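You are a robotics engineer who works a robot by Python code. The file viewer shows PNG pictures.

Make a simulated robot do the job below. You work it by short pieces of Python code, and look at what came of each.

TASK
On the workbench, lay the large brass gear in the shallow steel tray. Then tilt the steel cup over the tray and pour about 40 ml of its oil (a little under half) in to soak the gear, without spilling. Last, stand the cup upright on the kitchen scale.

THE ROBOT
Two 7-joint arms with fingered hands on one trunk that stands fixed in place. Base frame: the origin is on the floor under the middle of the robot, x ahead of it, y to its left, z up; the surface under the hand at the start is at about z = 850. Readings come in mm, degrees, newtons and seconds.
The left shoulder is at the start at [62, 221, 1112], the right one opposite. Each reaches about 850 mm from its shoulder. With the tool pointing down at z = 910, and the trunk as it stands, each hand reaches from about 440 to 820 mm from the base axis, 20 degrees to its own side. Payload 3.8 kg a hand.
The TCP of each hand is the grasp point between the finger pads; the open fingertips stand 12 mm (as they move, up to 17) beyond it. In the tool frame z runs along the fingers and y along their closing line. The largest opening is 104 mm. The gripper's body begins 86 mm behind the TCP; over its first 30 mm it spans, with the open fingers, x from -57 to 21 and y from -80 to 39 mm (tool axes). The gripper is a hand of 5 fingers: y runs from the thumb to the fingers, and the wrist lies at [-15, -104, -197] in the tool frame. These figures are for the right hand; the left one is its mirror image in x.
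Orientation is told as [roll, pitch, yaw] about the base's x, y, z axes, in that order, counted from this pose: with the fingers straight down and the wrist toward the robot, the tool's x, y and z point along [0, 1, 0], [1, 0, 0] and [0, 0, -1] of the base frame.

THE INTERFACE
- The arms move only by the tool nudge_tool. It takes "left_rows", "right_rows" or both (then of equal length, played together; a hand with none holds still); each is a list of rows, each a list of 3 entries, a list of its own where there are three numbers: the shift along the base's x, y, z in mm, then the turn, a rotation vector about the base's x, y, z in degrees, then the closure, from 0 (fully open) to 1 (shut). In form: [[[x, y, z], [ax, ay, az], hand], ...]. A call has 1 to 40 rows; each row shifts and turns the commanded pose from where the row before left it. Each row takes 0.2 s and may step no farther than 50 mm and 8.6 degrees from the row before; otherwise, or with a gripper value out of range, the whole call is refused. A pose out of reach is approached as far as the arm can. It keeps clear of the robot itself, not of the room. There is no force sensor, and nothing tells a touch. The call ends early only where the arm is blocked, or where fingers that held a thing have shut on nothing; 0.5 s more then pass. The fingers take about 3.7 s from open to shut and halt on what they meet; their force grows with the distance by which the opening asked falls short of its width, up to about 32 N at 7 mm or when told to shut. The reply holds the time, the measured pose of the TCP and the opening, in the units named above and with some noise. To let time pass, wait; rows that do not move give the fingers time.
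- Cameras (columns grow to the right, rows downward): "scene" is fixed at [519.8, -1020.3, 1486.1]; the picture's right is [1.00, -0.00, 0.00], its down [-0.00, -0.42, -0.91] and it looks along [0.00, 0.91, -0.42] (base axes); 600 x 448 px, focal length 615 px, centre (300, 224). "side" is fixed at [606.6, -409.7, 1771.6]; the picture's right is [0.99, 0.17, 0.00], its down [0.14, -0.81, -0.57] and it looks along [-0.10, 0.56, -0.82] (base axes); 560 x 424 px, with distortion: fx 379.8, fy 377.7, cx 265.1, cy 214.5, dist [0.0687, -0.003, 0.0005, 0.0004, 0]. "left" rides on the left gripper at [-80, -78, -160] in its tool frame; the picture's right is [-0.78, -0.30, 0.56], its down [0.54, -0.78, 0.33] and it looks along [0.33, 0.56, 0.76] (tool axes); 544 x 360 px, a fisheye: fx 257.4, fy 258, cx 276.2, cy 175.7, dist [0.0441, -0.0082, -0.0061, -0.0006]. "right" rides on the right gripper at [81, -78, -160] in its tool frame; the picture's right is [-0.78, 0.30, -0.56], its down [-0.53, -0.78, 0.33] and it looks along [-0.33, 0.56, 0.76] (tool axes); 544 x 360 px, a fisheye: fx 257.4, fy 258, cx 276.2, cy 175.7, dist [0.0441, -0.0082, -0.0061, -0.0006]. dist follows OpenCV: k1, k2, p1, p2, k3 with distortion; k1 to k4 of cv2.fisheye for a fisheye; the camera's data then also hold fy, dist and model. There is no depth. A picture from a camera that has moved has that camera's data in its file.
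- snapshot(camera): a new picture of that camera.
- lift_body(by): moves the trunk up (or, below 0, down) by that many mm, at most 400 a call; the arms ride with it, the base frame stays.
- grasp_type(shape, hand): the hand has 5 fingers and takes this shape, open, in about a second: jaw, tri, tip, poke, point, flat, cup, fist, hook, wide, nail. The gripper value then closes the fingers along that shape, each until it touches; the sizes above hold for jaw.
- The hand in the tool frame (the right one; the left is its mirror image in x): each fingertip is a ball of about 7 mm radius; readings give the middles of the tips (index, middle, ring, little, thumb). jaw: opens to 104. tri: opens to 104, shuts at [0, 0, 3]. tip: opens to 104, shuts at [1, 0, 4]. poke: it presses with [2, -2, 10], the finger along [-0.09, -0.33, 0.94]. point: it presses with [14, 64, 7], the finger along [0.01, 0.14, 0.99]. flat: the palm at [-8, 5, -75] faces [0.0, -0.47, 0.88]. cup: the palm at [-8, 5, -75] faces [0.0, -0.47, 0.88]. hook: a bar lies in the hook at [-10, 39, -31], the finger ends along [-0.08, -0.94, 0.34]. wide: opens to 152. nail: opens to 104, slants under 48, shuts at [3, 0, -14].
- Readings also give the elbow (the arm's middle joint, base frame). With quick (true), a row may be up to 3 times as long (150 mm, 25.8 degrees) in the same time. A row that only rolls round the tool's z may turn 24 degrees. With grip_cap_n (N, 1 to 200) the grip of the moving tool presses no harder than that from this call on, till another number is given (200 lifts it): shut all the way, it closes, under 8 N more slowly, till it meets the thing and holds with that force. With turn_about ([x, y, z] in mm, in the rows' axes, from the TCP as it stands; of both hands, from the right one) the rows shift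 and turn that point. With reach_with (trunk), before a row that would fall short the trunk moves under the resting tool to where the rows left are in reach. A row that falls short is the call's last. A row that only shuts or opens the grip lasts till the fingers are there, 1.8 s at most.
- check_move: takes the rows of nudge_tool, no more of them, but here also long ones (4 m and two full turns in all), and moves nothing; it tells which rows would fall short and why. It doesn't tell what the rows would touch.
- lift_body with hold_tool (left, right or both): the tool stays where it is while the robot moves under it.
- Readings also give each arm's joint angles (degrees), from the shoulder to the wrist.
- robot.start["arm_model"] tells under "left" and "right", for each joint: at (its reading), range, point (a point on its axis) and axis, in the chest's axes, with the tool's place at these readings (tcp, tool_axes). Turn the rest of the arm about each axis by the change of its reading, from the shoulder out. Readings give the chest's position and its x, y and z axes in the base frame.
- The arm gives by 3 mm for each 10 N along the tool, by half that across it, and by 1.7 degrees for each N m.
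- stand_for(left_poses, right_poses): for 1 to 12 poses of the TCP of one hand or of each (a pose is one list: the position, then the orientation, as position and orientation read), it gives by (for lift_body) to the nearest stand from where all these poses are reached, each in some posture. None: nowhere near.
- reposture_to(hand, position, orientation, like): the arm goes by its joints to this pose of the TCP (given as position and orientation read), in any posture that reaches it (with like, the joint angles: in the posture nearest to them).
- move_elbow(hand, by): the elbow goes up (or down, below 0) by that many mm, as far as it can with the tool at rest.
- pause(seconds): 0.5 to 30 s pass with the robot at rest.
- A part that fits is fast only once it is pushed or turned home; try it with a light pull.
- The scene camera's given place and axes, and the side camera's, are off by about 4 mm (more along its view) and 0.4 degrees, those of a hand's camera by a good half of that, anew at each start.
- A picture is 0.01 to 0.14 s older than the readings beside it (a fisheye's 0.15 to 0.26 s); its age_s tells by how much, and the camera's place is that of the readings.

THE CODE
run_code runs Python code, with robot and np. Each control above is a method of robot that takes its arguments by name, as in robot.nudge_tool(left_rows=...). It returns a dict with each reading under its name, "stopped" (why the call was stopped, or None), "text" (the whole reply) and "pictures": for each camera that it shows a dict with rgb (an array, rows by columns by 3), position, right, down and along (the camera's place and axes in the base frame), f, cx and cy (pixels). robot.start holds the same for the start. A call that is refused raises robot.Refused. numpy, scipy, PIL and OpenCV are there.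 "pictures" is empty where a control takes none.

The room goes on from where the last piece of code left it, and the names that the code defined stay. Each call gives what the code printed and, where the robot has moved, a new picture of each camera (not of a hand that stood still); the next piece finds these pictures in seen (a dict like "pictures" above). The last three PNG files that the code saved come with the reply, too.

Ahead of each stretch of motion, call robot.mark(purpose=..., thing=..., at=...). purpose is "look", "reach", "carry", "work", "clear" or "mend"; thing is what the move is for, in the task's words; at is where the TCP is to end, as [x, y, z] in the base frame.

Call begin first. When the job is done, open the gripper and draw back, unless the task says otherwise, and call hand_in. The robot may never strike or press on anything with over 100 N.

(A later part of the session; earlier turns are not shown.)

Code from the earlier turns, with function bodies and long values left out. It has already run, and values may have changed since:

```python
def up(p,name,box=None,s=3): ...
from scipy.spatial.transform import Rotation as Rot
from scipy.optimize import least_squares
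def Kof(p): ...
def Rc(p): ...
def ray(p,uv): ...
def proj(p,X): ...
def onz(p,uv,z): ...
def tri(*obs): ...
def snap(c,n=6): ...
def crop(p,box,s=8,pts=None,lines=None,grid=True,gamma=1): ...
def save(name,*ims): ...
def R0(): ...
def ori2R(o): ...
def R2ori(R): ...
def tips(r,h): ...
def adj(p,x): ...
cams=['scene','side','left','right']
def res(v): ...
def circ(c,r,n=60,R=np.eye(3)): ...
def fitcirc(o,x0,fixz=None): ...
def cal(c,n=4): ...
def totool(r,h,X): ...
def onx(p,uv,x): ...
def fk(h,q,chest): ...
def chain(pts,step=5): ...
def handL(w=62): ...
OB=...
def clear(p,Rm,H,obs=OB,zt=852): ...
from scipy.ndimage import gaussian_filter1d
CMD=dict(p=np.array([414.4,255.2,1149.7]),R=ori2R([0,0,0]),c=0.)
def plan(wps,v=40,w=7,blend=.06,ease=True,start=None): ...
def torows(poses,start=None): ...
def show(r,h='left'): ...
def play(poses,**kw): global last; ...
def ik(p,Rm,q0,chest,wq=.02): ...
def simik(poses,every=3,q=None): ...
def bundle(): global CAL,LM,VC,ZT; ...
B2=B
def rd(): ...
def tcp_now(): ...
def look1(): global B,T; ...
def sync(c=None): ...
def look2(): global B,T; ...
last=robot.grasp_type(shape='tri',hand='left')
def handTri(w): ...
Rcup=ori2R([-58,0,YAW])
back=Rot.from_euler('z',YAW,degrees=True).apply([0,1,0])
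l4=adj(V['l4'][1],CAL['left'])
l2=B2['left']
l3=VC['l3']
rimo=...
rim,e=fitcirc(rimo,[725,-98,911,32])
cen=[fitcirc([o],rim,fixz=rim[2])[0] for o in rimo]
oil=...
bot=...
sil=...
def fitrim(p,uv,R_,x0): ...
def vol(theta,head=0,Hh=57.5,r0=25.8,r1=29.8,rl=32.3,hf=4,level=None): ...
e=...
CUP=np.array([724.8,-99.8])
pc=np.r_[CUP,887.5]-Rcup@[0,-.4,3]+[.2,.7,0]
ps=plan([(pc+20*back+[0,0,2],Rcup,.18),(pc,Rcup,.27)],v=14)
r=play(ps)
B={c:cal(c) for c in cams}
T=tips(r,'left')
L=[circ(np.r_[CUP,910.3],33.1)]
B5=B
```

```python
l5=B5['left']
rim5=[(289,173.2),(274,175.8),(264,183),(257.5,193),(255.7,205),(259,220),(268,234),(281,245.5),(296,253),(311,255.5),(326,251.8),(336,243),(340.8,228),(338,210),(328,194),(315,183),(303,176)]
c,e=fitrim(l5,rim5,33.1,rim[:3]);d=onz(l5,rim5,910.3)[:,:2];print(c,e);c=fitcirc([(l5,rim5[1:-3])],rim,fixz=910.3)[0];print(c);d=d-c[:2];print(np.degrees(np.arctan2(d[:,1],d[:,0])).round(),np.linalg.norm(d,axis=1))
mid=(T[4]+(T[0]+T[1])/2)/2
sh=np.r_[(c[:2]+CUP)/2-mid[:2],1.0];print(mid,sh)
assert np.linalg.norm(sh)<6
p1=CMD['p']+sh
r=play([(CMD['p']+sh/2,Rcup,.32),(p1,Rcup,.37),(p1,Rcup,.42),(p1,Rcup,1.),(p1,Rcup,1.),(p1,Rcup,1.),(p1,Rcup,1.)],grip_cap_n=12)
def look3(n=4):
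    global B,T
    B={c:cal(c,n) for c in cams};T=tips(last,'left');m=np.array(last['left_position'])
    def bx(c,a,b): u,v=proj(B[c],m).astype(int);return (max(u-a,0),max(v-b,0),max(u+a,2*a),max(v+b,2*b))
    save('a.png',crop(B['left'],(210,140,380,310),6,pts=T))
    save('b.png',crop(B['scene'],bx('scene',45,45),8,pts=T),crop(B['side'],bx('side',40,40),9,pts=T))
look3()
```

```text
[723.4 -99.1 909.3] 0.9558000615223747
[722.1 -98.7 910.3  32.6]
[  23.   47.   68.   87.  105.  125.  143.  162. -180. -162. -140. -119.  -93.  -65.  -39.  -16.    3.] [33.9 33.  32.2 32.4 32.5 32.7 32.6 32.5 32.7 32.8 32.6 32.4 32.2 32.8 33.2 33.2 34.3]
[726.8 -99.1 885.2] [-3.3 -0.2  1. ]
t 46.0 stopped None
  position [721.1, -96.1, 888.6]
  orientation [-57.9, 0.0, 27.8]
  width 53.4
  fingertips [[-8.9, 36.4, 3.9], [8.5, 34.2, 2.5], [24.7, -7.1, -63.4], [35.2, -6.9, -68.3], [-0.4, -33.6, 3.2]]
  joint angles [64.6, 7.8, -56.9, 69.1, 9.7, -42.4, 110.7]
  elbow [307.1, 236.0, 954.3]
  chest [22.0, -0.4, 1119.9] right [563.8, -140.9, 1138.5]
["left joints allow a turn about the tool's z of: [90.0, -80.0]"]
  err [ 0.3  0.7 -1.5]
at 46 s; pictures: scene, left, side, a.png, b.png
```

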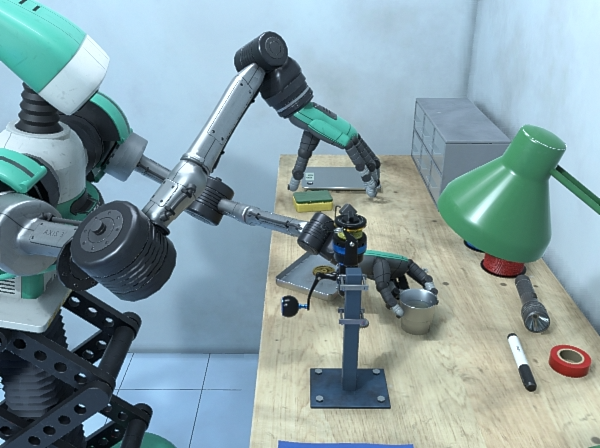

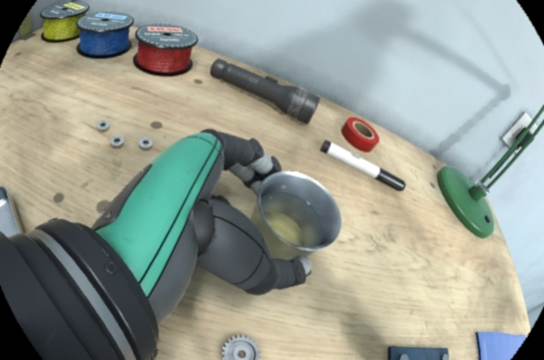

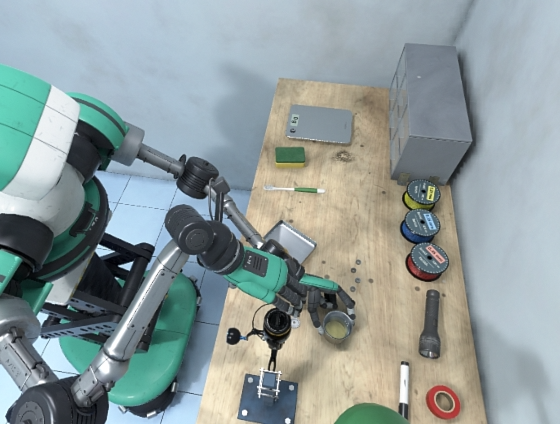

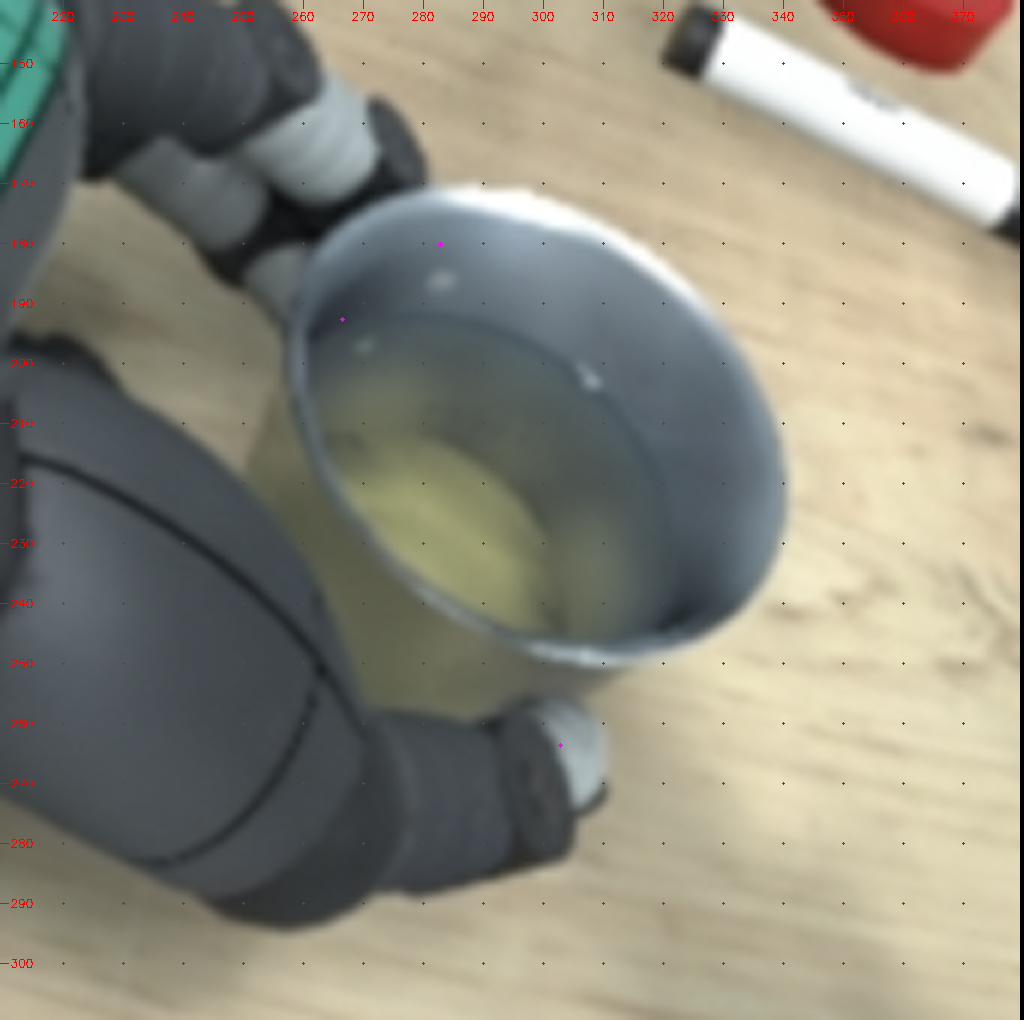

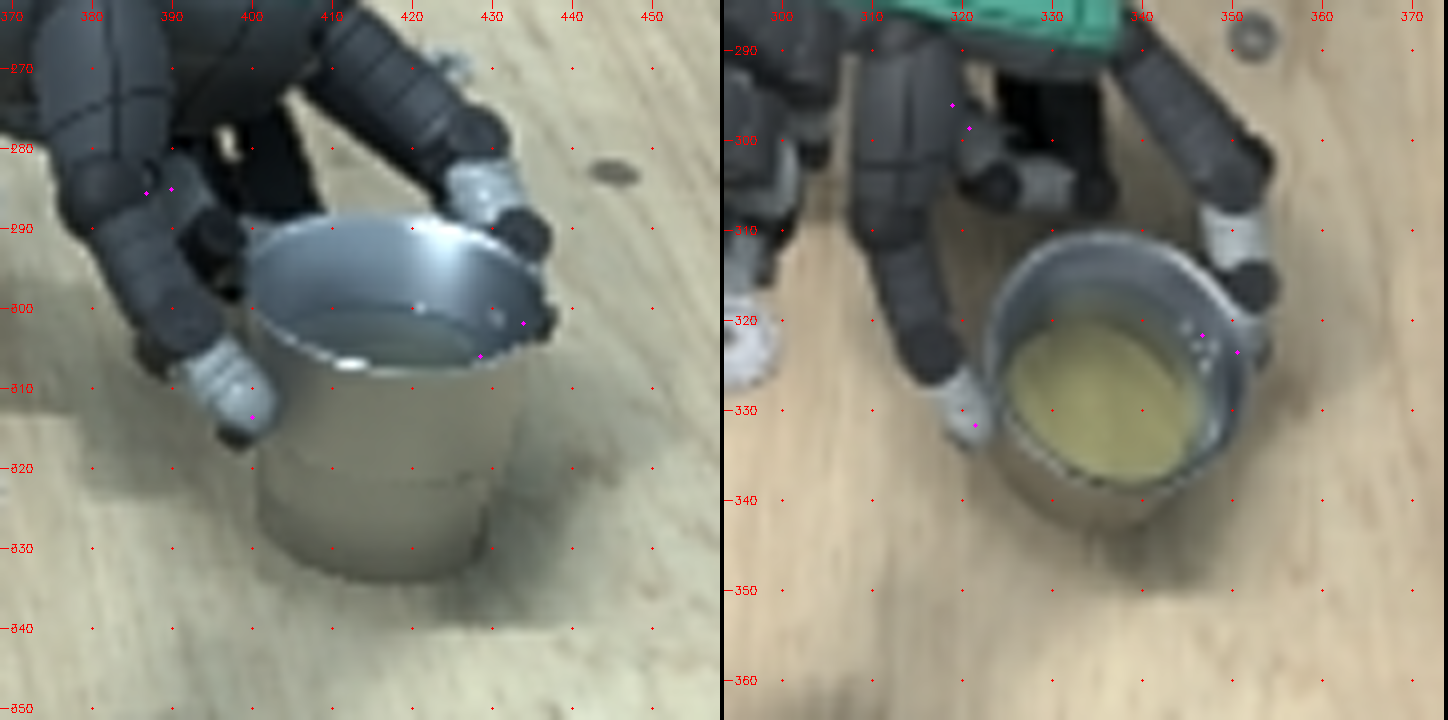

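```python
B6=B;r6=r
robot.mark(purpose='carry',thing='steel cup',at=[535,92,917])
p0=CMD['p'].copy()
r=play([(p0+[0,0,z],Rcup,1.) for z in (2,6,13,21,27,30)]);look3()
```

```text
t 47.5 stopped None
  position [719.9, -95.2, 921.1]
  orientation [-57.9, 0.0, 27.8]
  width 53.4
  fingertips [[-8.9, 36.4, 3.9], [8.5, 34.2, 2.5], [24.8, -4.4, -65.6], [37.0, -4.7, -70.8], [-0.4, -33.6, 3.2]]
  joint angles [66.5, 8.2, -55.6, 71.8, 12.3, -46.0, 108.7]
  elbow [311.9, 238.6, 961.7]
  chest [22.0, -0.4, 1119.9] right [563.8, -141.0, 1138.4]
["left joints allow a turn about the tool's z of: [100.0, -80.0]"]
  err [-0.9  1.6  1. ]
at 48 s; pictures: scene, left, side, a.png, b.png
```

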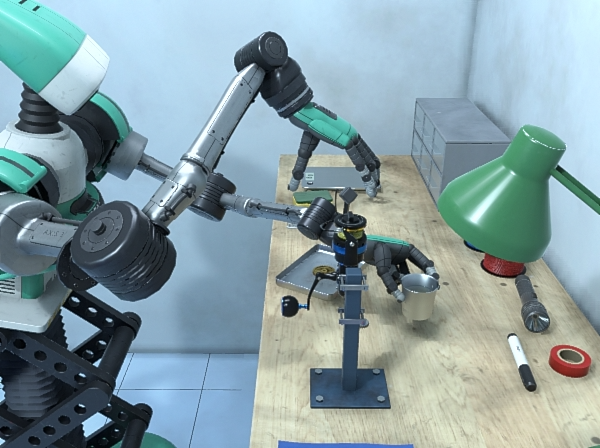

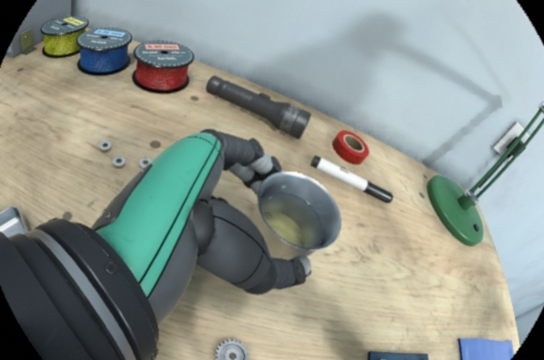

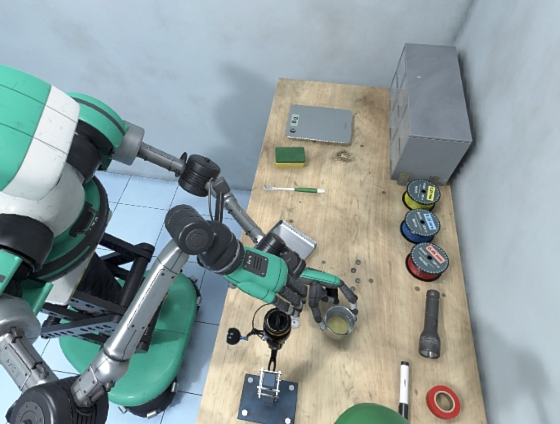

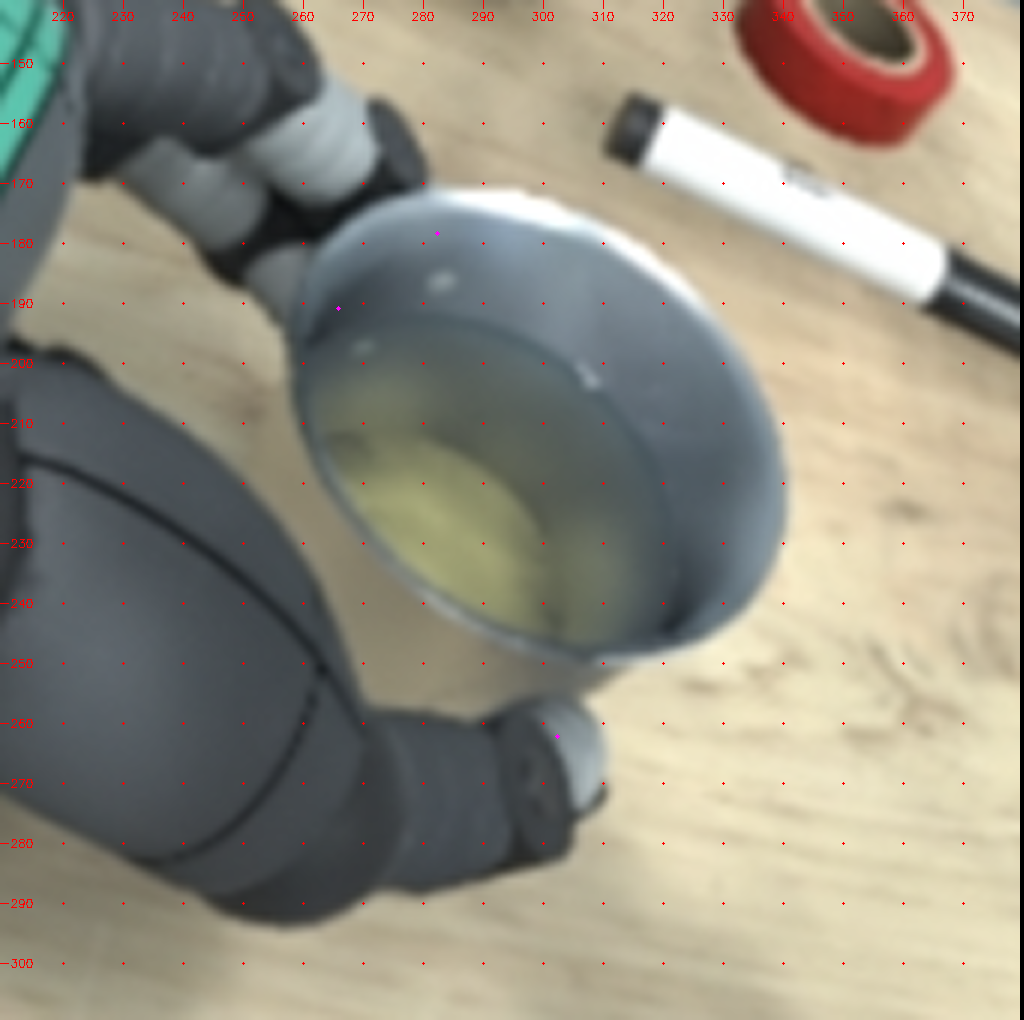

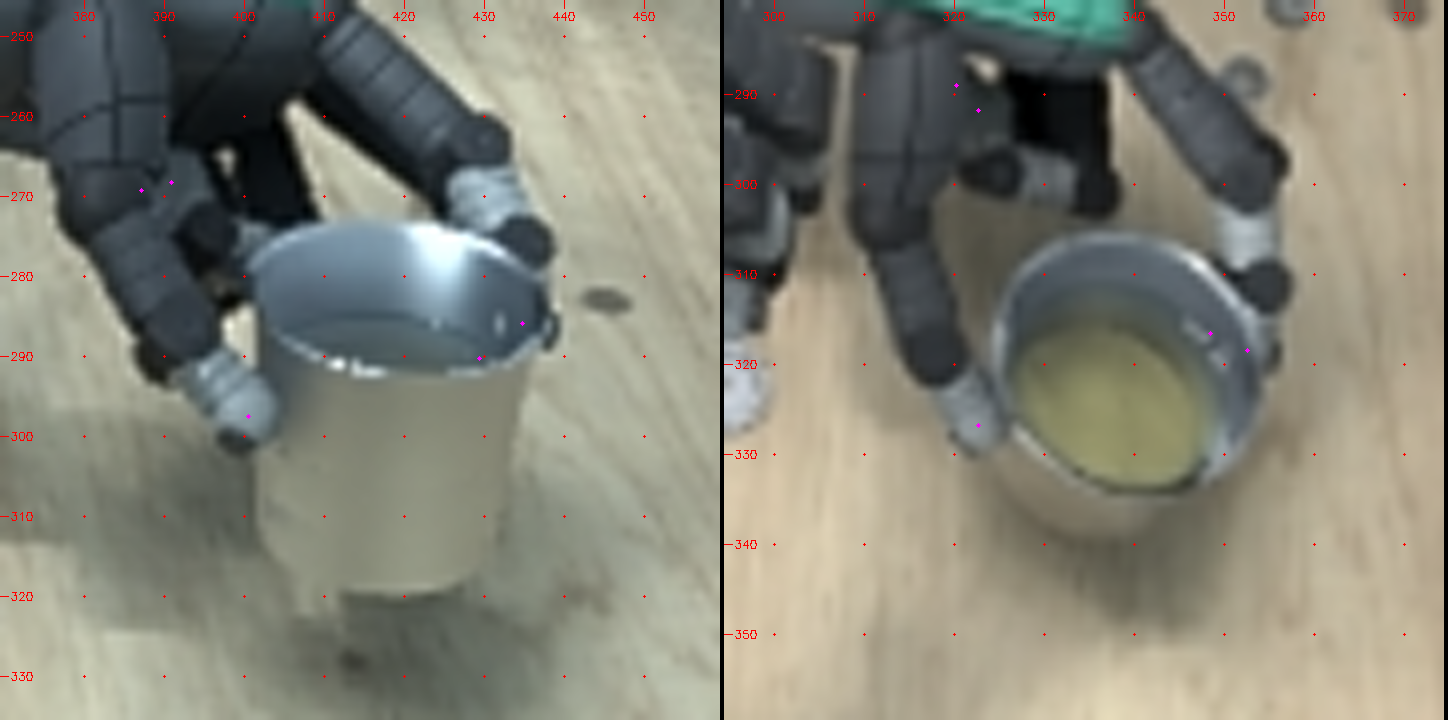

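```python
from scipy.ndimage import map_coordinates
B7=B;r7=r
def axR(a,b): return Rot.from_rotvec([a,b,0],degrees=True).as_matrix()
def onplane(p,uv,c,n):
    d=ray(p,uv).reshape(-1,3);o=p['position'];return o+d*(((c-o)@n)/(d@n))[:,None]
def fitrim5(p,uv,x0,R_=32.6,pri=.02):
    def f(v):
        n=axR(v[3],v[4])[:,2];return np.r_[np.linalg.norm(onplane(p,uv,v[:3],n)-v[:3],axis=1)-R_,pri*(v[3:]-x0[3:])]
    s=least_squares(f,x0,loss='soft_l1',f_scale=.2);return s.x,np.std(s.fun)
def rimedges(p,v,angs):
    im=p['rgb'].astype(float);f=(im[...,2]-im[...,0])/(im.sum(2)+30);out=[];Rm=axR(v[3],v[4])
    for a in np.radians(angs):
        rr=np.linspace(28,37,61);uv=proj(p,v[:3]+np.c_[rr*np.cos(a),rr*np.sin(a),0*rr]@Rm.T)
        g=gaussian_filter1d(map_coordinates(f,uv.T[::-1],order=3),4,order=1,mode='nearest');out.append(uv[np.argmin(g)])
    return np.array(out)
angs=np.r_[np.arange(95,305,5)]
v5=np.r_[722.1,-98.7,910.3,0,0]
for i in range(2): uv=rimedges(l5,v5,angs);v5,e=fitrim5(l5,uv,v5)
print(v5,e)
l7=B7['left']
rim7=[(275,173),(266,179),(259.5,189),(257.8,202),(261,216),(270,230),(282,241.5),(295,248),(310,250.7),(325,247.5),(336,238),(341,223),(338,206)]
print('manual',fitrim5(l5,rim5[1:-3],np.r_[722,-98,910,0,0.]),fitrim5(l7,rim7,np.r_[722,-98,941,0,0.]))
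v7=fitrim5(l7,rim7,np.r_[722,-98,941,0,0.])[0]
for i in range(2): uv7=rimedges(l7,v7,angs);v7,e=fitrim5(l7,uv7,v7)
print(v7,e,tcp_now())
def cupl(v,oil=-20.5):
    Rm=axR(v[3],v[4]);return [circ(v[:3],32.6,R=Rm),circ(v[:3]-57*Rm[:,2],26,R=Rm),circ(v[:3]+oil*Rm[:,2],29.2+.07*oil)]
save('a.png',crop(l5,(240,160,350,275),7,lines=cupl(v5)),crop(l7,(240,160,350,275),7,lines=cupl(v7)))
save('b.png',crop(B7['scene'],(392,265,447,325),10,lines=cupl(v7)),crop(B7['side'],(315,298,362,345),10,lines=cupl(v7)),crop(B7['right'],(178,120,238,182),10,lines=cupl(v7)))
```

```text
[ 726.  -100.4  904.9   -1.3   -1.9] 0.2446130213490727
manual (array([722.6, -98.9, 909.9,   0.3,  -1.2]), np.float64(0.14414491129821103)) (array([721.8, -99.9, 940.2,   0.2,  -2.8]), np.float64(0.078578301771957))
[ 724.7 -101.7  935.5   -1.6   -2. ] 0.18880823617628675 (array([720.6, -94.1, 920.4]), array([-57.9,   0.2,  27.8]))
at 48 s; pictures: a.png, b.png
```

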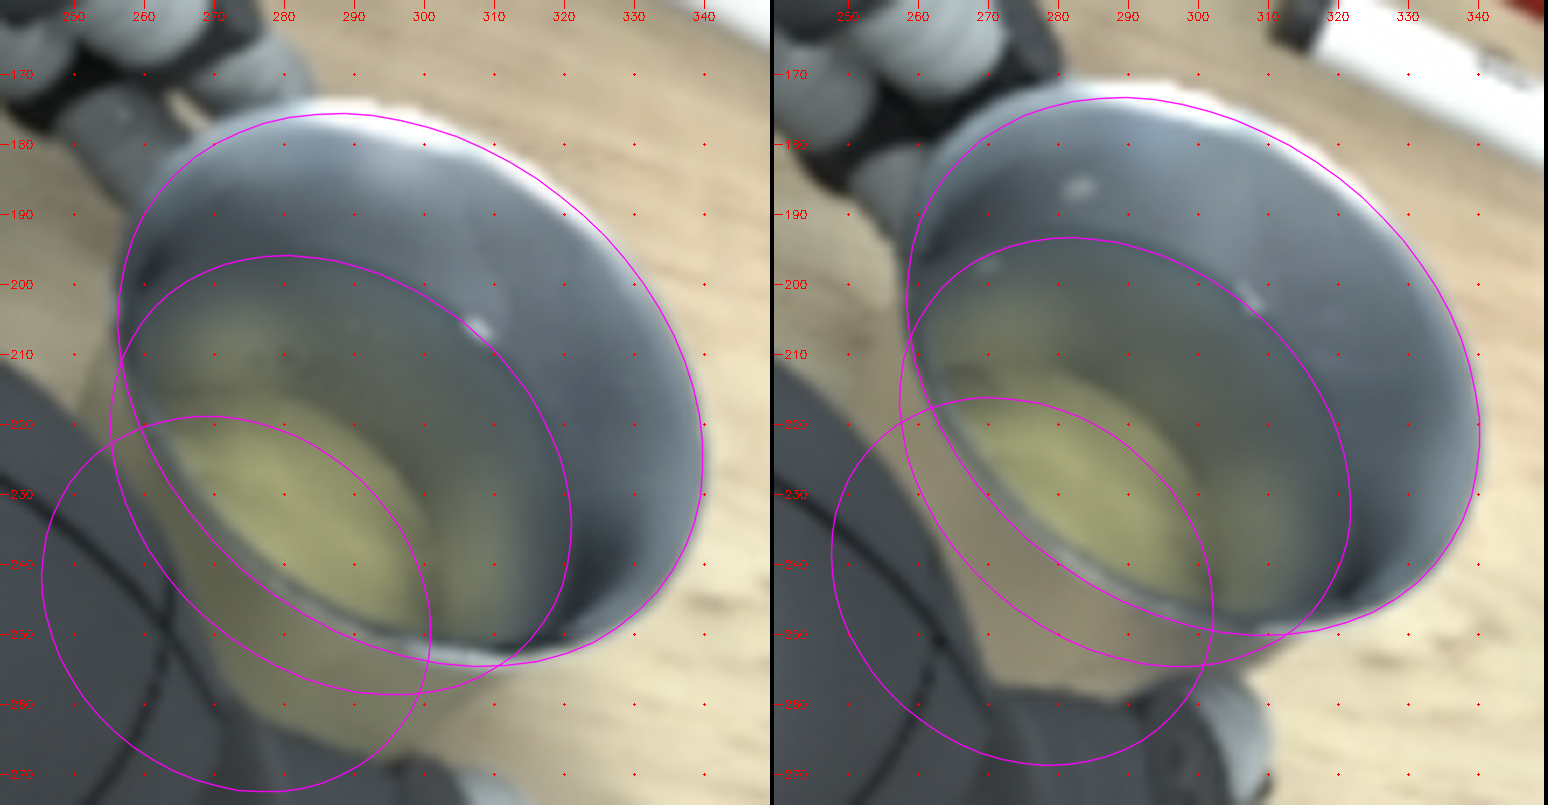

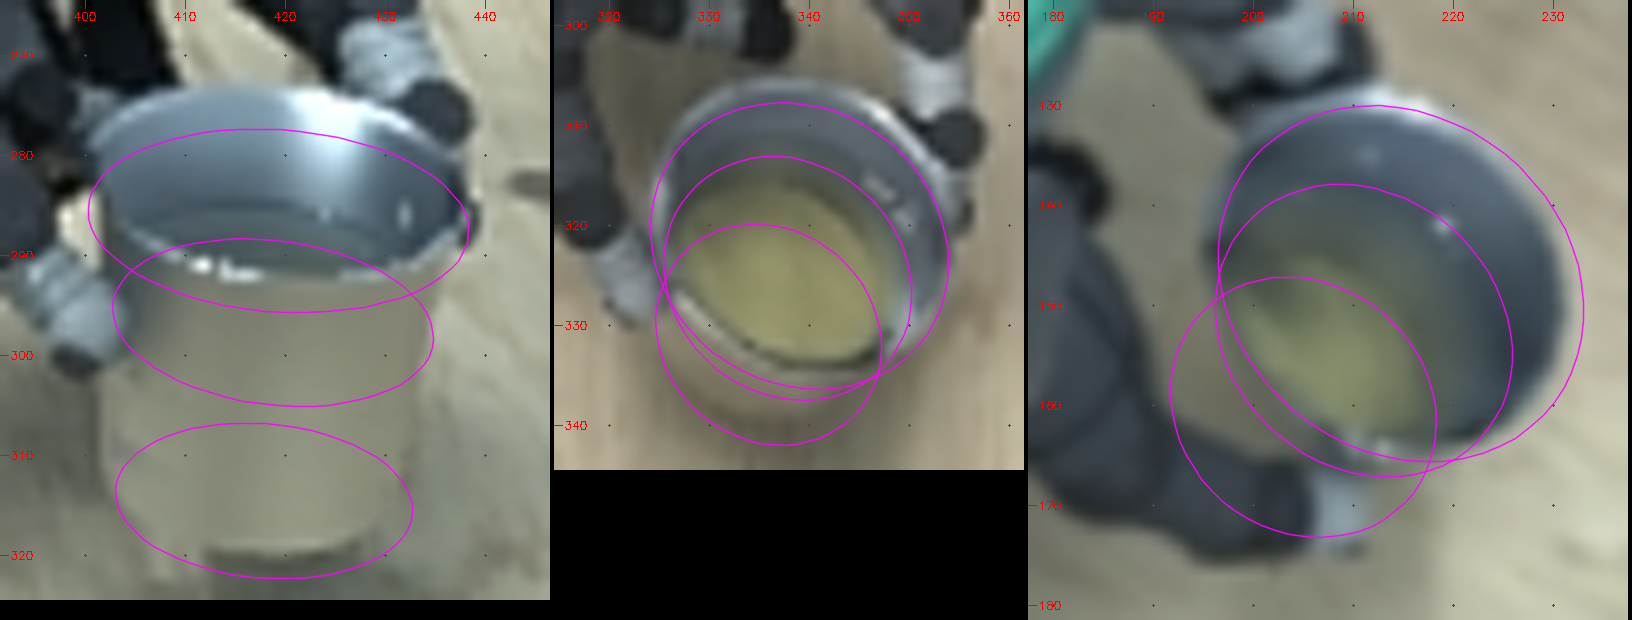

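```python
rim_t=Rcup.T@np.array([1.7,-3.5,20.5]);lip_t=rim_t+Rcup.T@(-32*back);ax_t=Rcup.T@np.array([0,0,1.])
def pourpose(th,yaw=24,xy=(548,58)):
    Rm=ori2R([-58+th,0,yaw]);t=np.radians(th);lip=np.r_[xy,882-7*min(th,40)/40+60*np.cos(t)-6*np.sin(t)]
    return (lip-Rm@lip_t,Rm,1.)
pA=pourpose(0);print(pA[0])
ps=plan([(CMD['p']*.6+pA[0]*.4+[0,0,10],[-58,0,26.5],1.),(pA[0]+[0,0,4],pA[1],1.)],v=20,blend=.1)
ps+=[pourpose(t) for t in (2,6,11,16,20,23,25,26)]
HG=handTri(56);O2={k:v for k,v in OB.items() if k!='cup'}
print(len(ps),min(clear(p,Rm,HG,O2,zt=851)[0] for p,Rm,c in ps+[pourpose(t) for t in range(26,58,4)]))
t=robot.check_move(left_rows=torows(ps+[pourpose(t) for t in range(30,60,4)]))['text'];print(t)
if t.startswith('every'):
    robot.mark(purpose='carry',thing='steel cup',at=[float(x) for x in ps[-1][0]])
    r=play(ps);look3()
```

```text
[533.5  90.8 921.5]
24 (38.1, 'little', 'tray')
every row is in reach
left fingertips at the last pose, as now bent (base frame): [[569.0, 98.0, 917.0], [560.0, 113.0, 918.0], [519.0, 113.0, 987.0], [513.0, 123.0, 992.0], [502.0, 78.0, 918.0]]
t 52.7 stopped None
  position [531.1, 96.9, 924.3]
  orientation [-32.0, 0.0, 23.7]
  width 53.4
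  fingertips [[-8.9, 36.4, 3.9], [8.4, 34.5, 4.2], [24.8, -4.4, -65.6], [37.0, -4.7, -70.8], [0.3, -35.5, 2.8]]
  joint angles [59.1, 51.0, -51.1, 126.8, 35.4, -77.6, 97.2]
  elbow [226.5, 432.3, 993.8]
  chest [22.2, -0.4, 1119.4] right [563.8, -140.9, 1138.4]
["left joints allow a turn about the tool's z of: [60.0, -90.0]"]
  err [-0.3  1.2 -1.8]
at 53 s; pictures: scene, left, side, a.png, b.png
```

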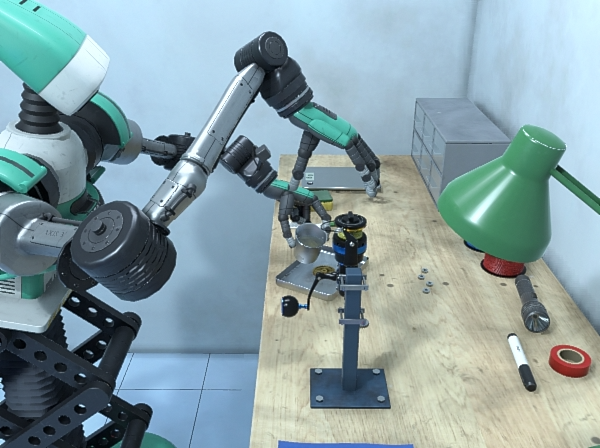

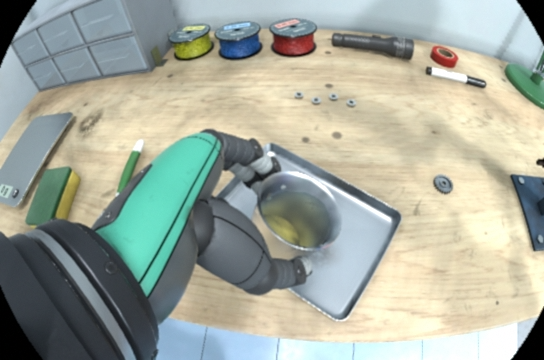

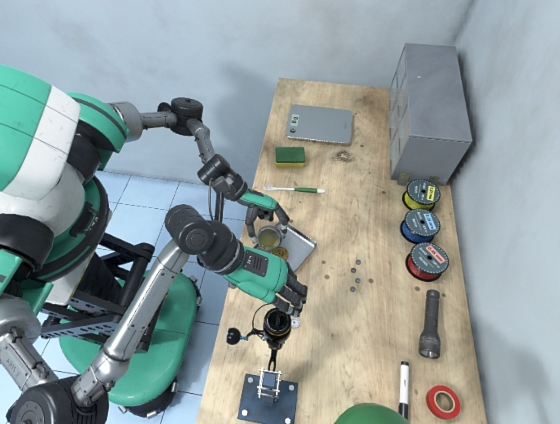

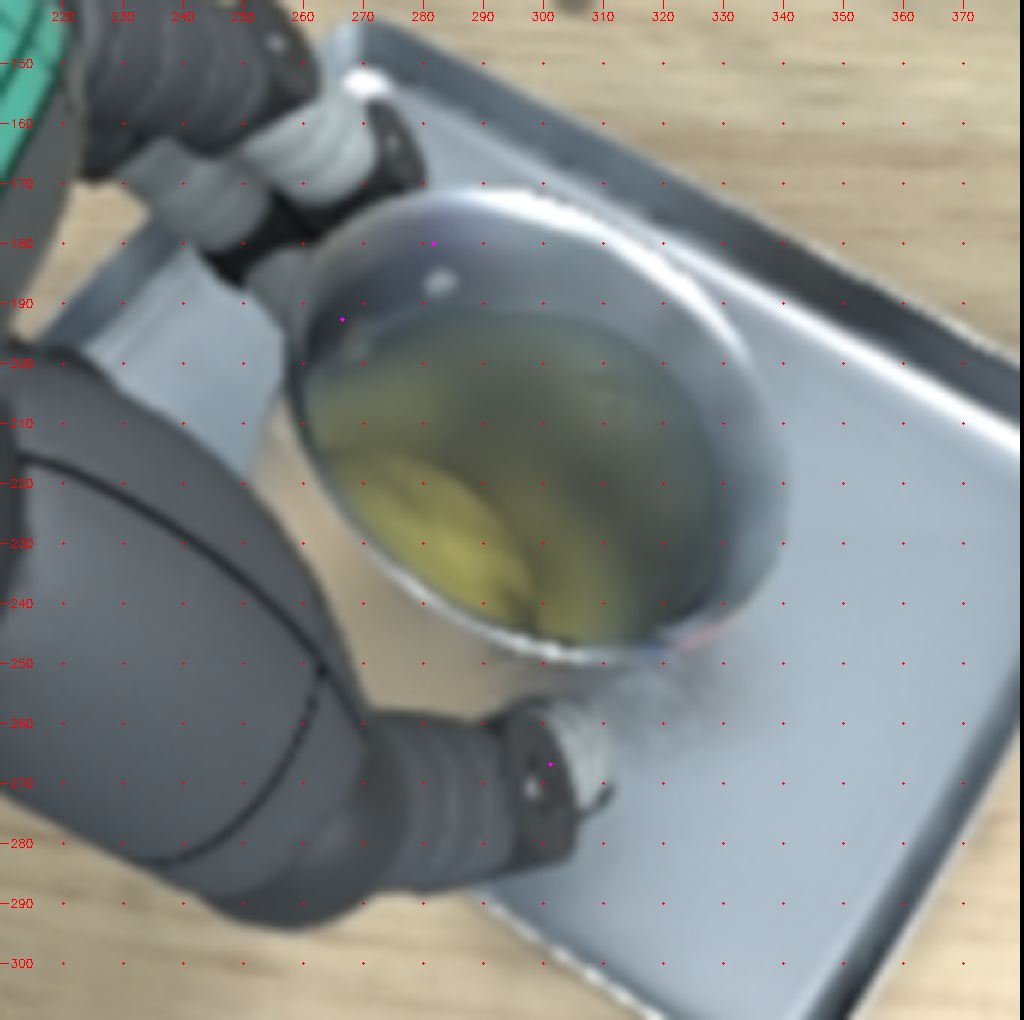

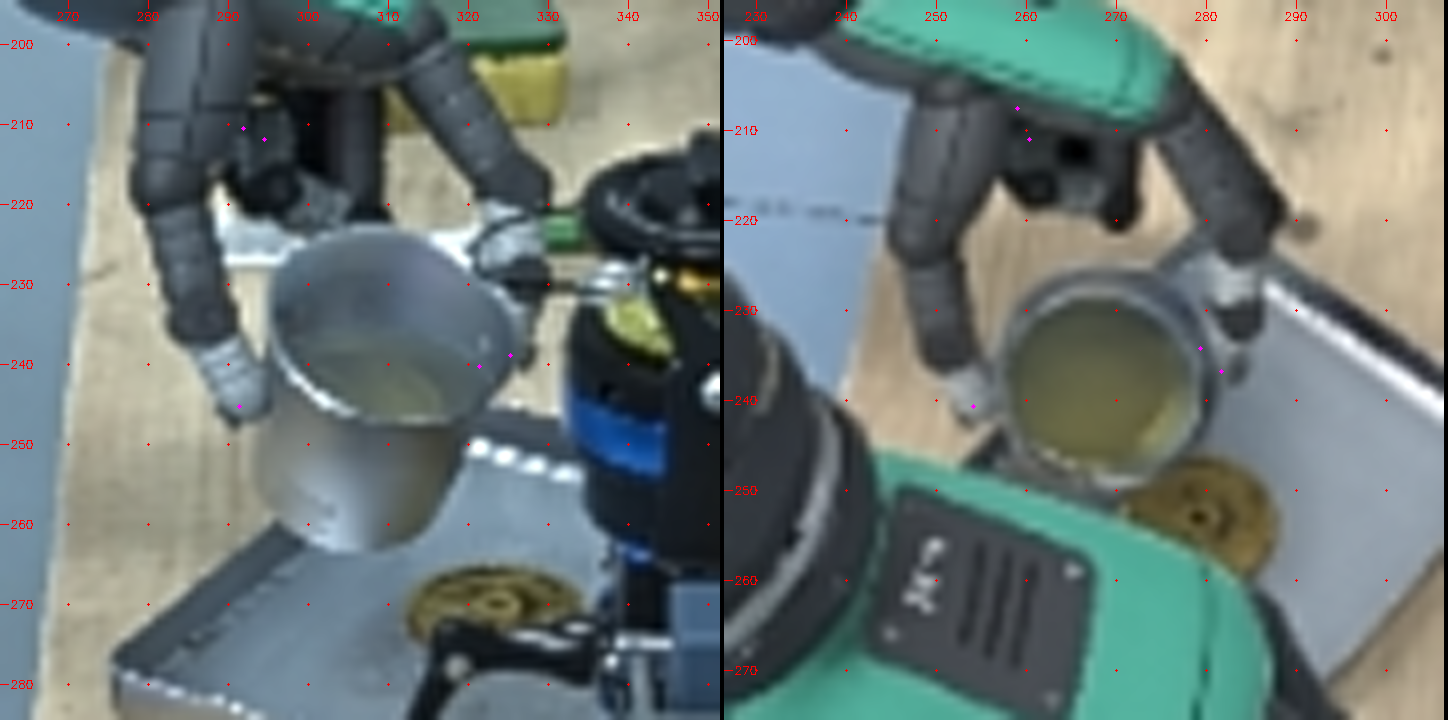

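```python
B8=B;r8=r
robot.mark(purpose='work',thing='steel cup',at=[float(x) for x in pourpose(51)[0]])
r=play([pourpose(t) for t in np.r_[27,28.5,np.linspace(30,45,13)]]);look3(1);B9=B
```

```text
t 56.5 stopped None
  position [532.0, 93.4, 925.9]
  orientation [-13.2, 0.1, 23.8]
  width 53.4
  fingertips [[-8.9, 36.4, 3.9], [8.4, 34.5, 4.2], [24.8, -4.4, -65.6], [37.0, -4.7, -70.8], [0.3, -35.5, 2.8]]
  joint angles [71.3, 39.8, -58.6, 118.6, 37.2, -97.8, 88.7]
  elbow [279.2, 388.5, 1009.1]
  chest [22.1, -0.2, 1119.6] right [563.8, -140.7, 1138.5]
["left joints allow a turn about the tool's z of: [240.0, -90.0]"]
  err [ 0.1 -1.1  1.8]
at 57 s; pictures: scene, left, side, a.png, b.png
```

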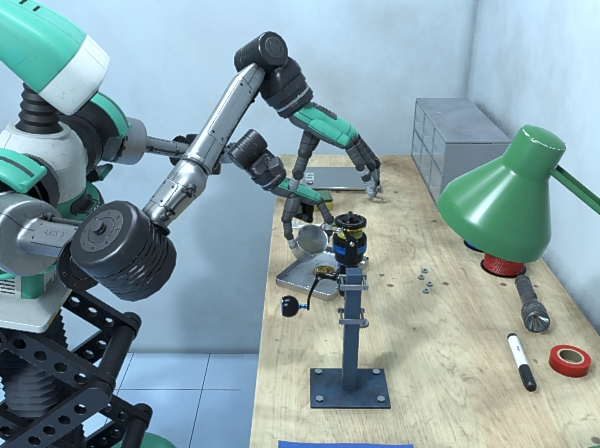

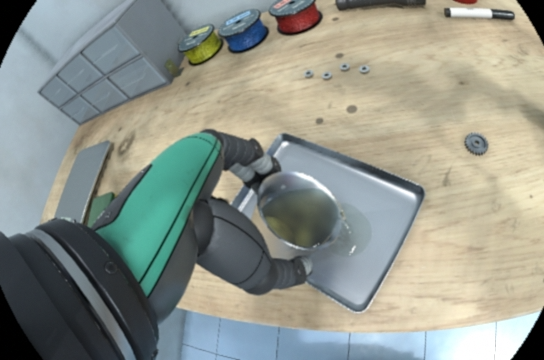

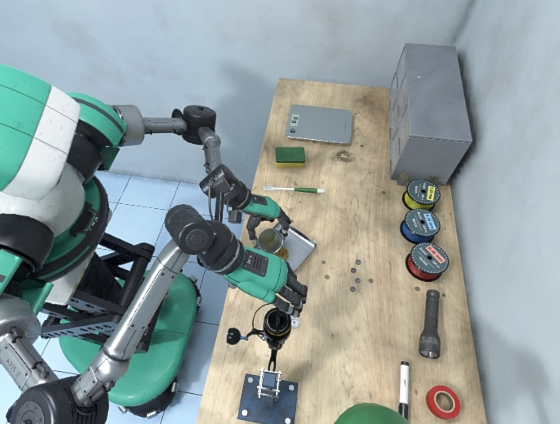

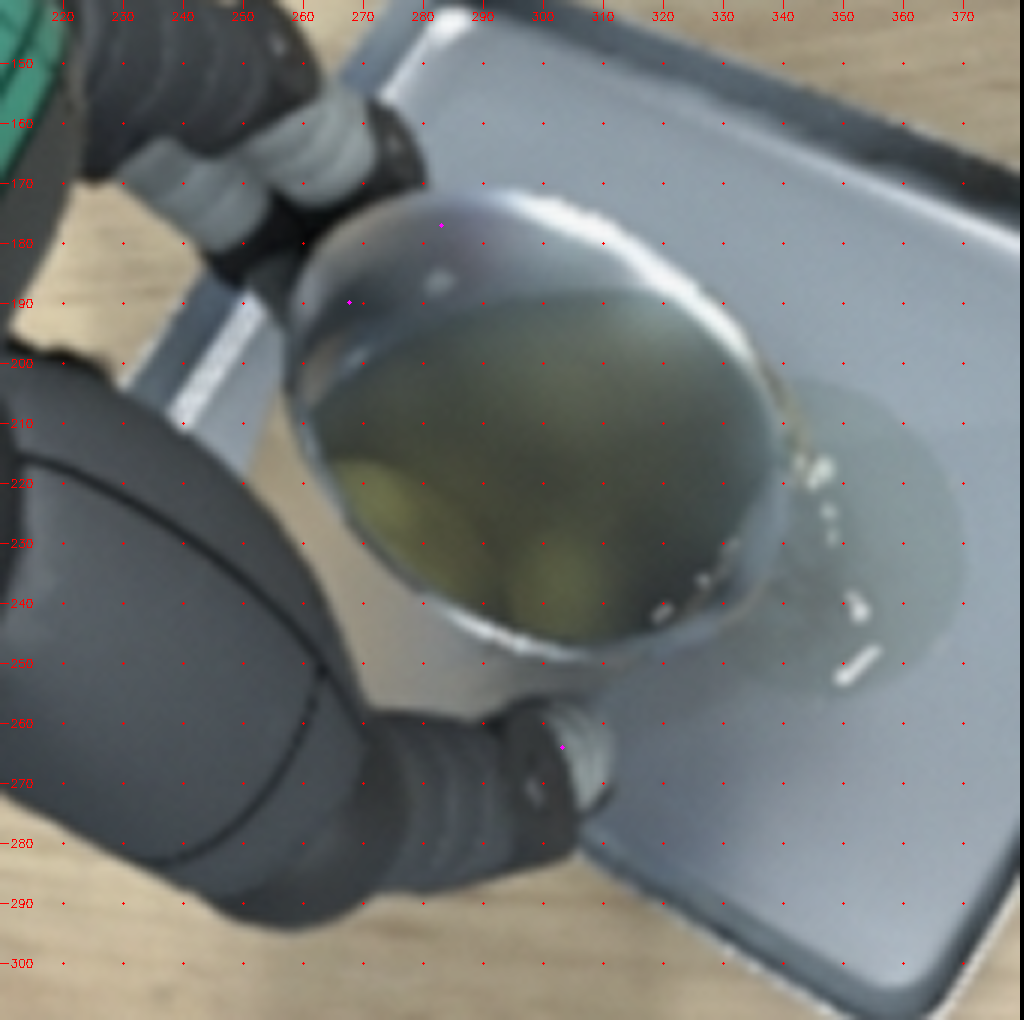

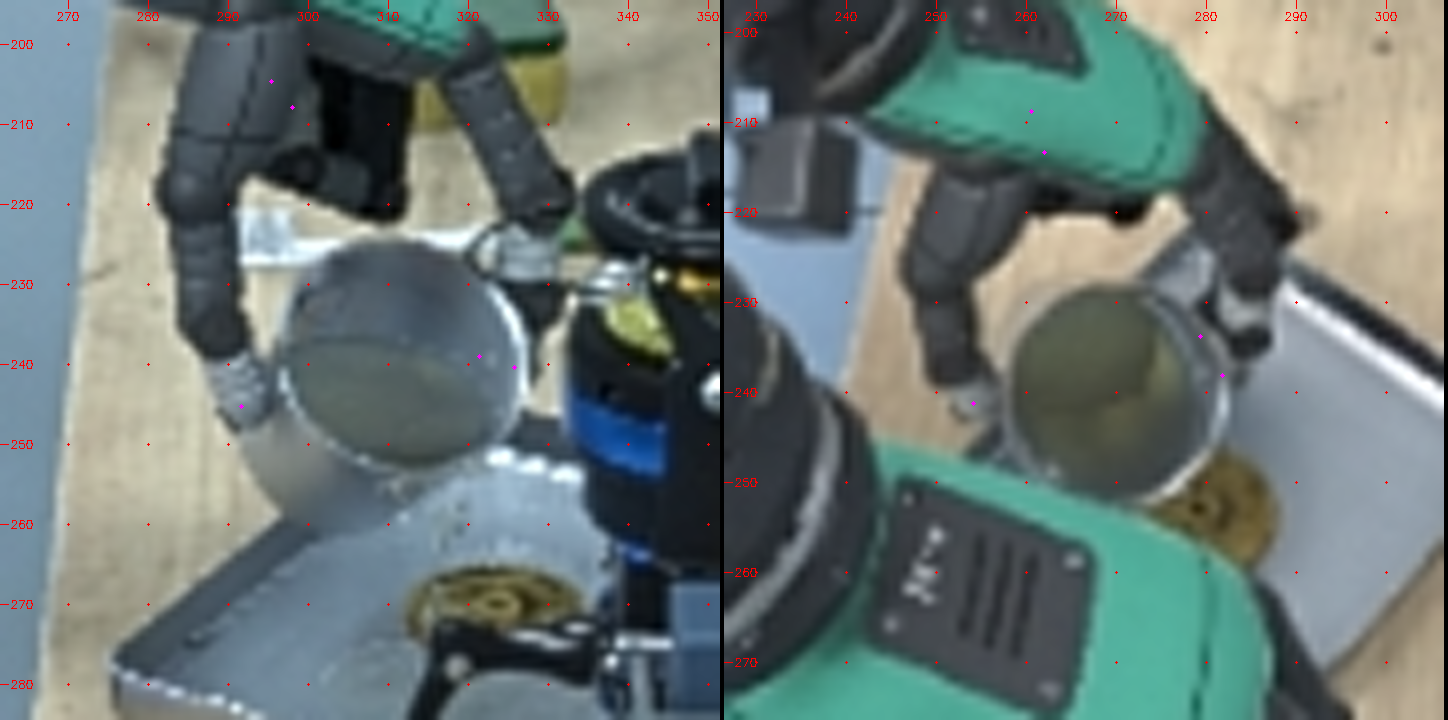

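```python
v7,e=fitrim5(l7,rim7,np.r_[722,-98,941,0,-.8],pri=2);print(v7,e)
cC=Rc(l7)@(v7[:3]-l7['position']);RC=Rc(l7)@axR(v7[3],v7[4])
def cuppose(p): return p['position']+Rc(p).T@cC, Rc(p).T@RC
def wallpts(p,uv):
    c,Rm=cuppose(p);out=[]
    for d in ray(p,uv):
        t=np.linspace(140,260,2401);X=p['position']+t[:,None]*d;q=(X-c)@Rm
        g=np.hypot(q[:,0],q[:,1])-(29.8+.07*q[:,2]+2*np.clip((q[:,2]+4)/4,0,1)**1.5)
        i=np.where((g[:-1]<0)&(g[1:]>=0))[0][-1];out.append(X[i]-c)
    return np.array(out)
def level(p,uv):
    c,Rm=cuppose(p);W=wallpts(p,uv);th=np.degrees(np.arccos(Rm[2,2]));h=np.median(W[:,2])
    head=h+31.8*np.sin(np.radians(th))
    print('tilt %.1f'%th,'levels',W[:,2],'head %.1f'%head,'V %.1f'%vol(max(th,.5),head,rl=31.8))
level(l7,[(272,192.3),(281,191.6),(292,193.6),(303,199.3),(312,208),(318,217),(321.3,228)])
level(B8['left'],[(266,200.5),(274,195.3),(285,192),(297,191),(310,193.7),(320,200),(327,210),(330,222)])
level(B9['left'],[(265,205),(274,198.3),(285,192),(297,188.7),(310,187.6),(319,188.3)])
last=robot.pause(seconds=2);look3(3);B10=B
```

```text
[721.  -99.6 940.8   0.   -0.9] 0.22864111810716742
tilt 0.9 levels [-20.  -20.6 -20.6 -20.9 -21.5 -21.6 -22. ] head -20.4 V 84.0
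tilt 25.4 levels [-23.  -21.3 -21.  -20.3 -19.9 -20.1 -20.8 -21. ] head -7.3 V 78.9
tilt 44.4 levels [-21.2 -20.1 -18.6 -18.7 -18.6 -18.8] head 3.5 V 73.1
at 62 s; pictures: scene, side, a.png, b.png
```

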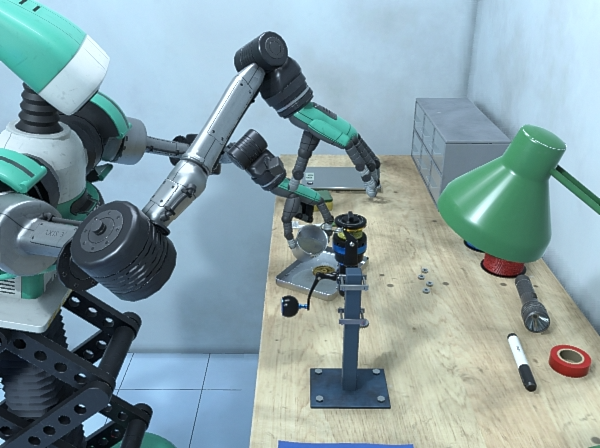

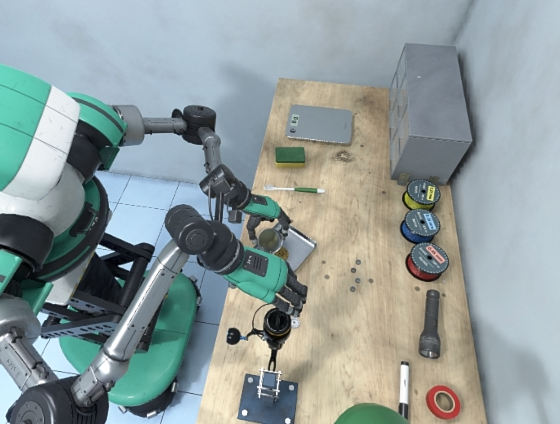

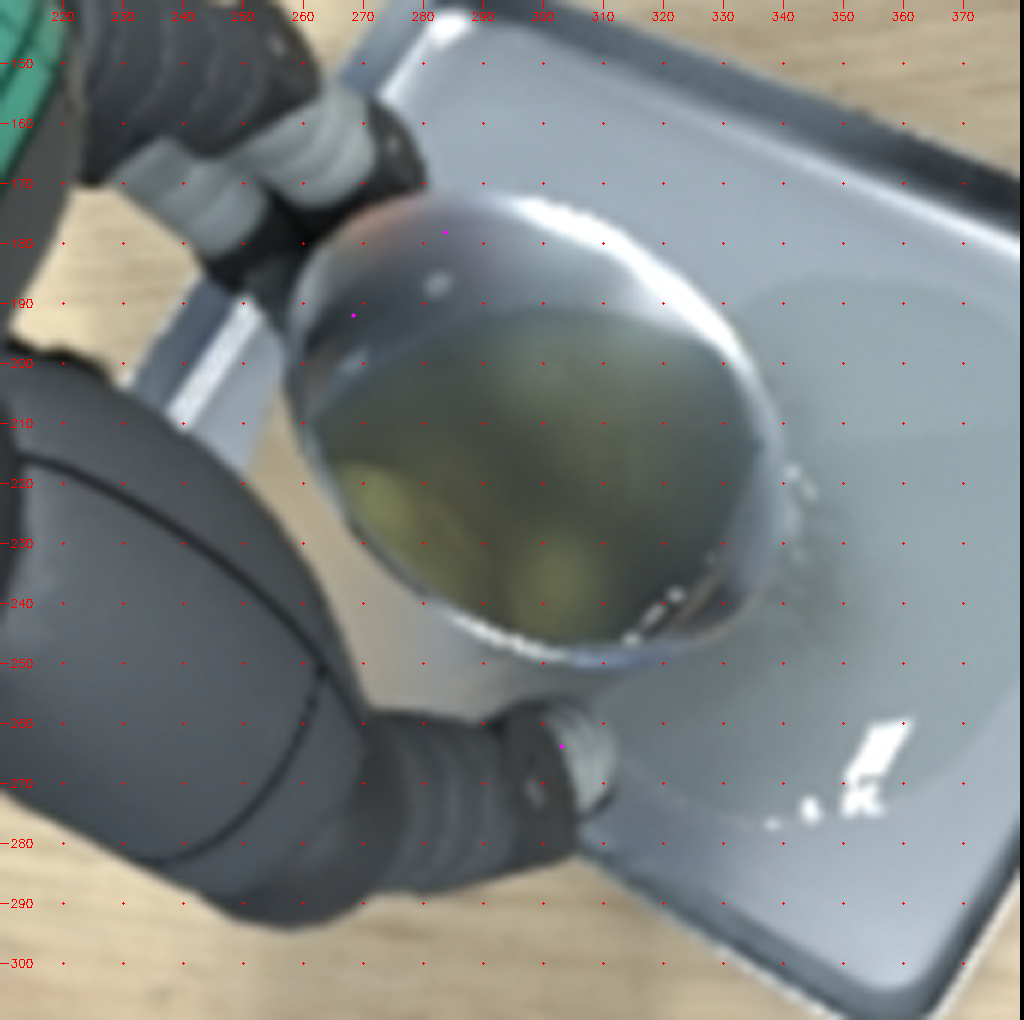

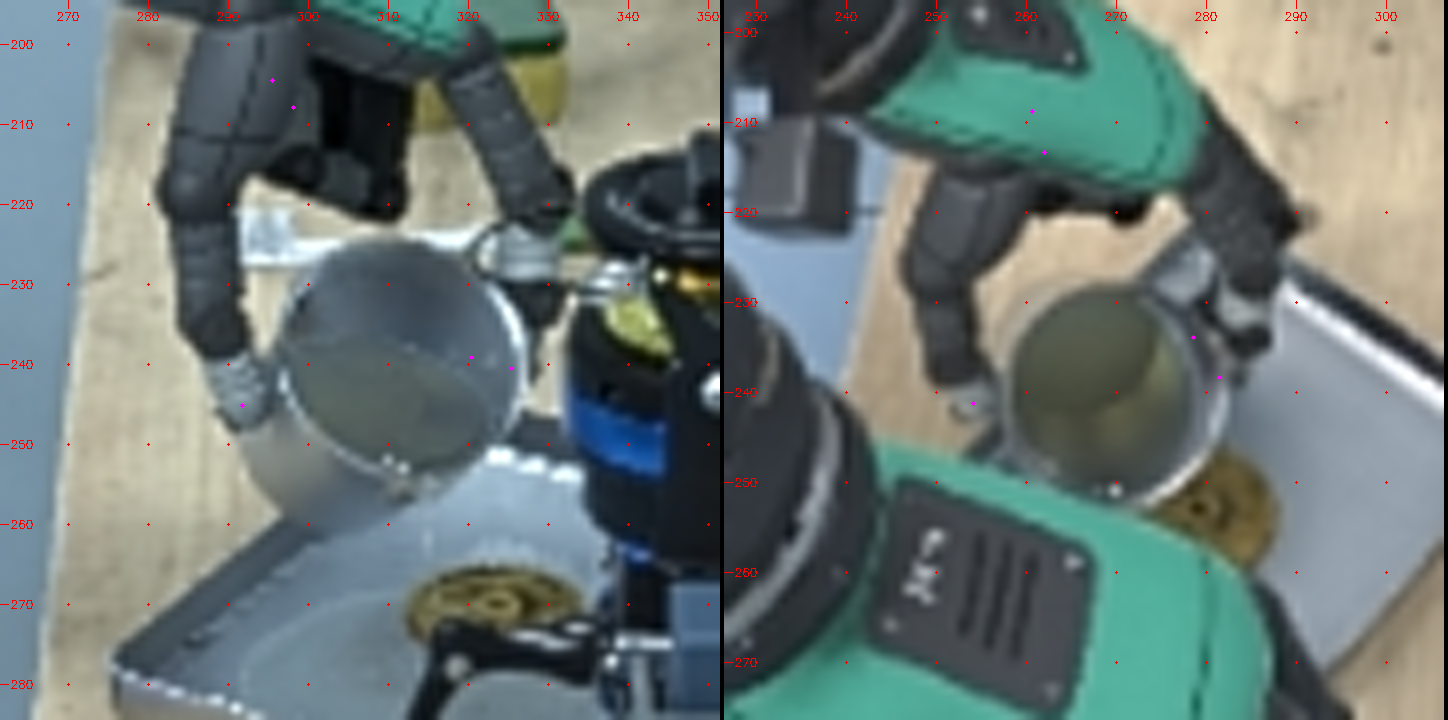

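```python
level(B10['left'],[(265,207),(274,200),(285,193.7),(297,190.8),(310,191.3),(321,194),(330,200)])
print(fitcirc([(B9['left'],[(345,203),(358,209),(367,219),(370.5,232),(366,246),(356,254),(345,256),(332,251)])],[550,50,856,25],fixz=857))
print(fitcirc([(B10['left'],[(338,188.5),(352,185.5),(368,188),(378,193),(372,266),(356,275),(340,277),(320,270)])],[550,50,856,25],fixz=857))
B11={c:cal(c,4) for c in cams}
p=B11['left'];c,Rm=cuppose(p);print(c,Rm[:,2]*100)
L=[circ(c,32.6,R=Rm),circ(c-57.5*Rm[:,2],26.5,R=Rm)]
save('a.png',crop(p,(240,140,430,320),6))
save('b.png',crop(B11['scene'],(270,215,345,300),9,lines=L),crop(B11['right'],(0,140,125,255),7,lines=L))
```

```text
tilt 44.4 levels [-24.6 -22.5 -20.6 -20.9 -21.7 -21.6 -22.2] head 0.6 V 63.0
(array([541.8,  58.6, 857. ,  25.4]), np.float64(1.9406545324487219))
(array([542.8,  56.5, 857. ,  45.6]), np.float64(2.0908330041489194))
[537.4  78.2 936.1] [ 27.1 -64.5  71.5]
at 65 s; pictures: a.png, b.png
```

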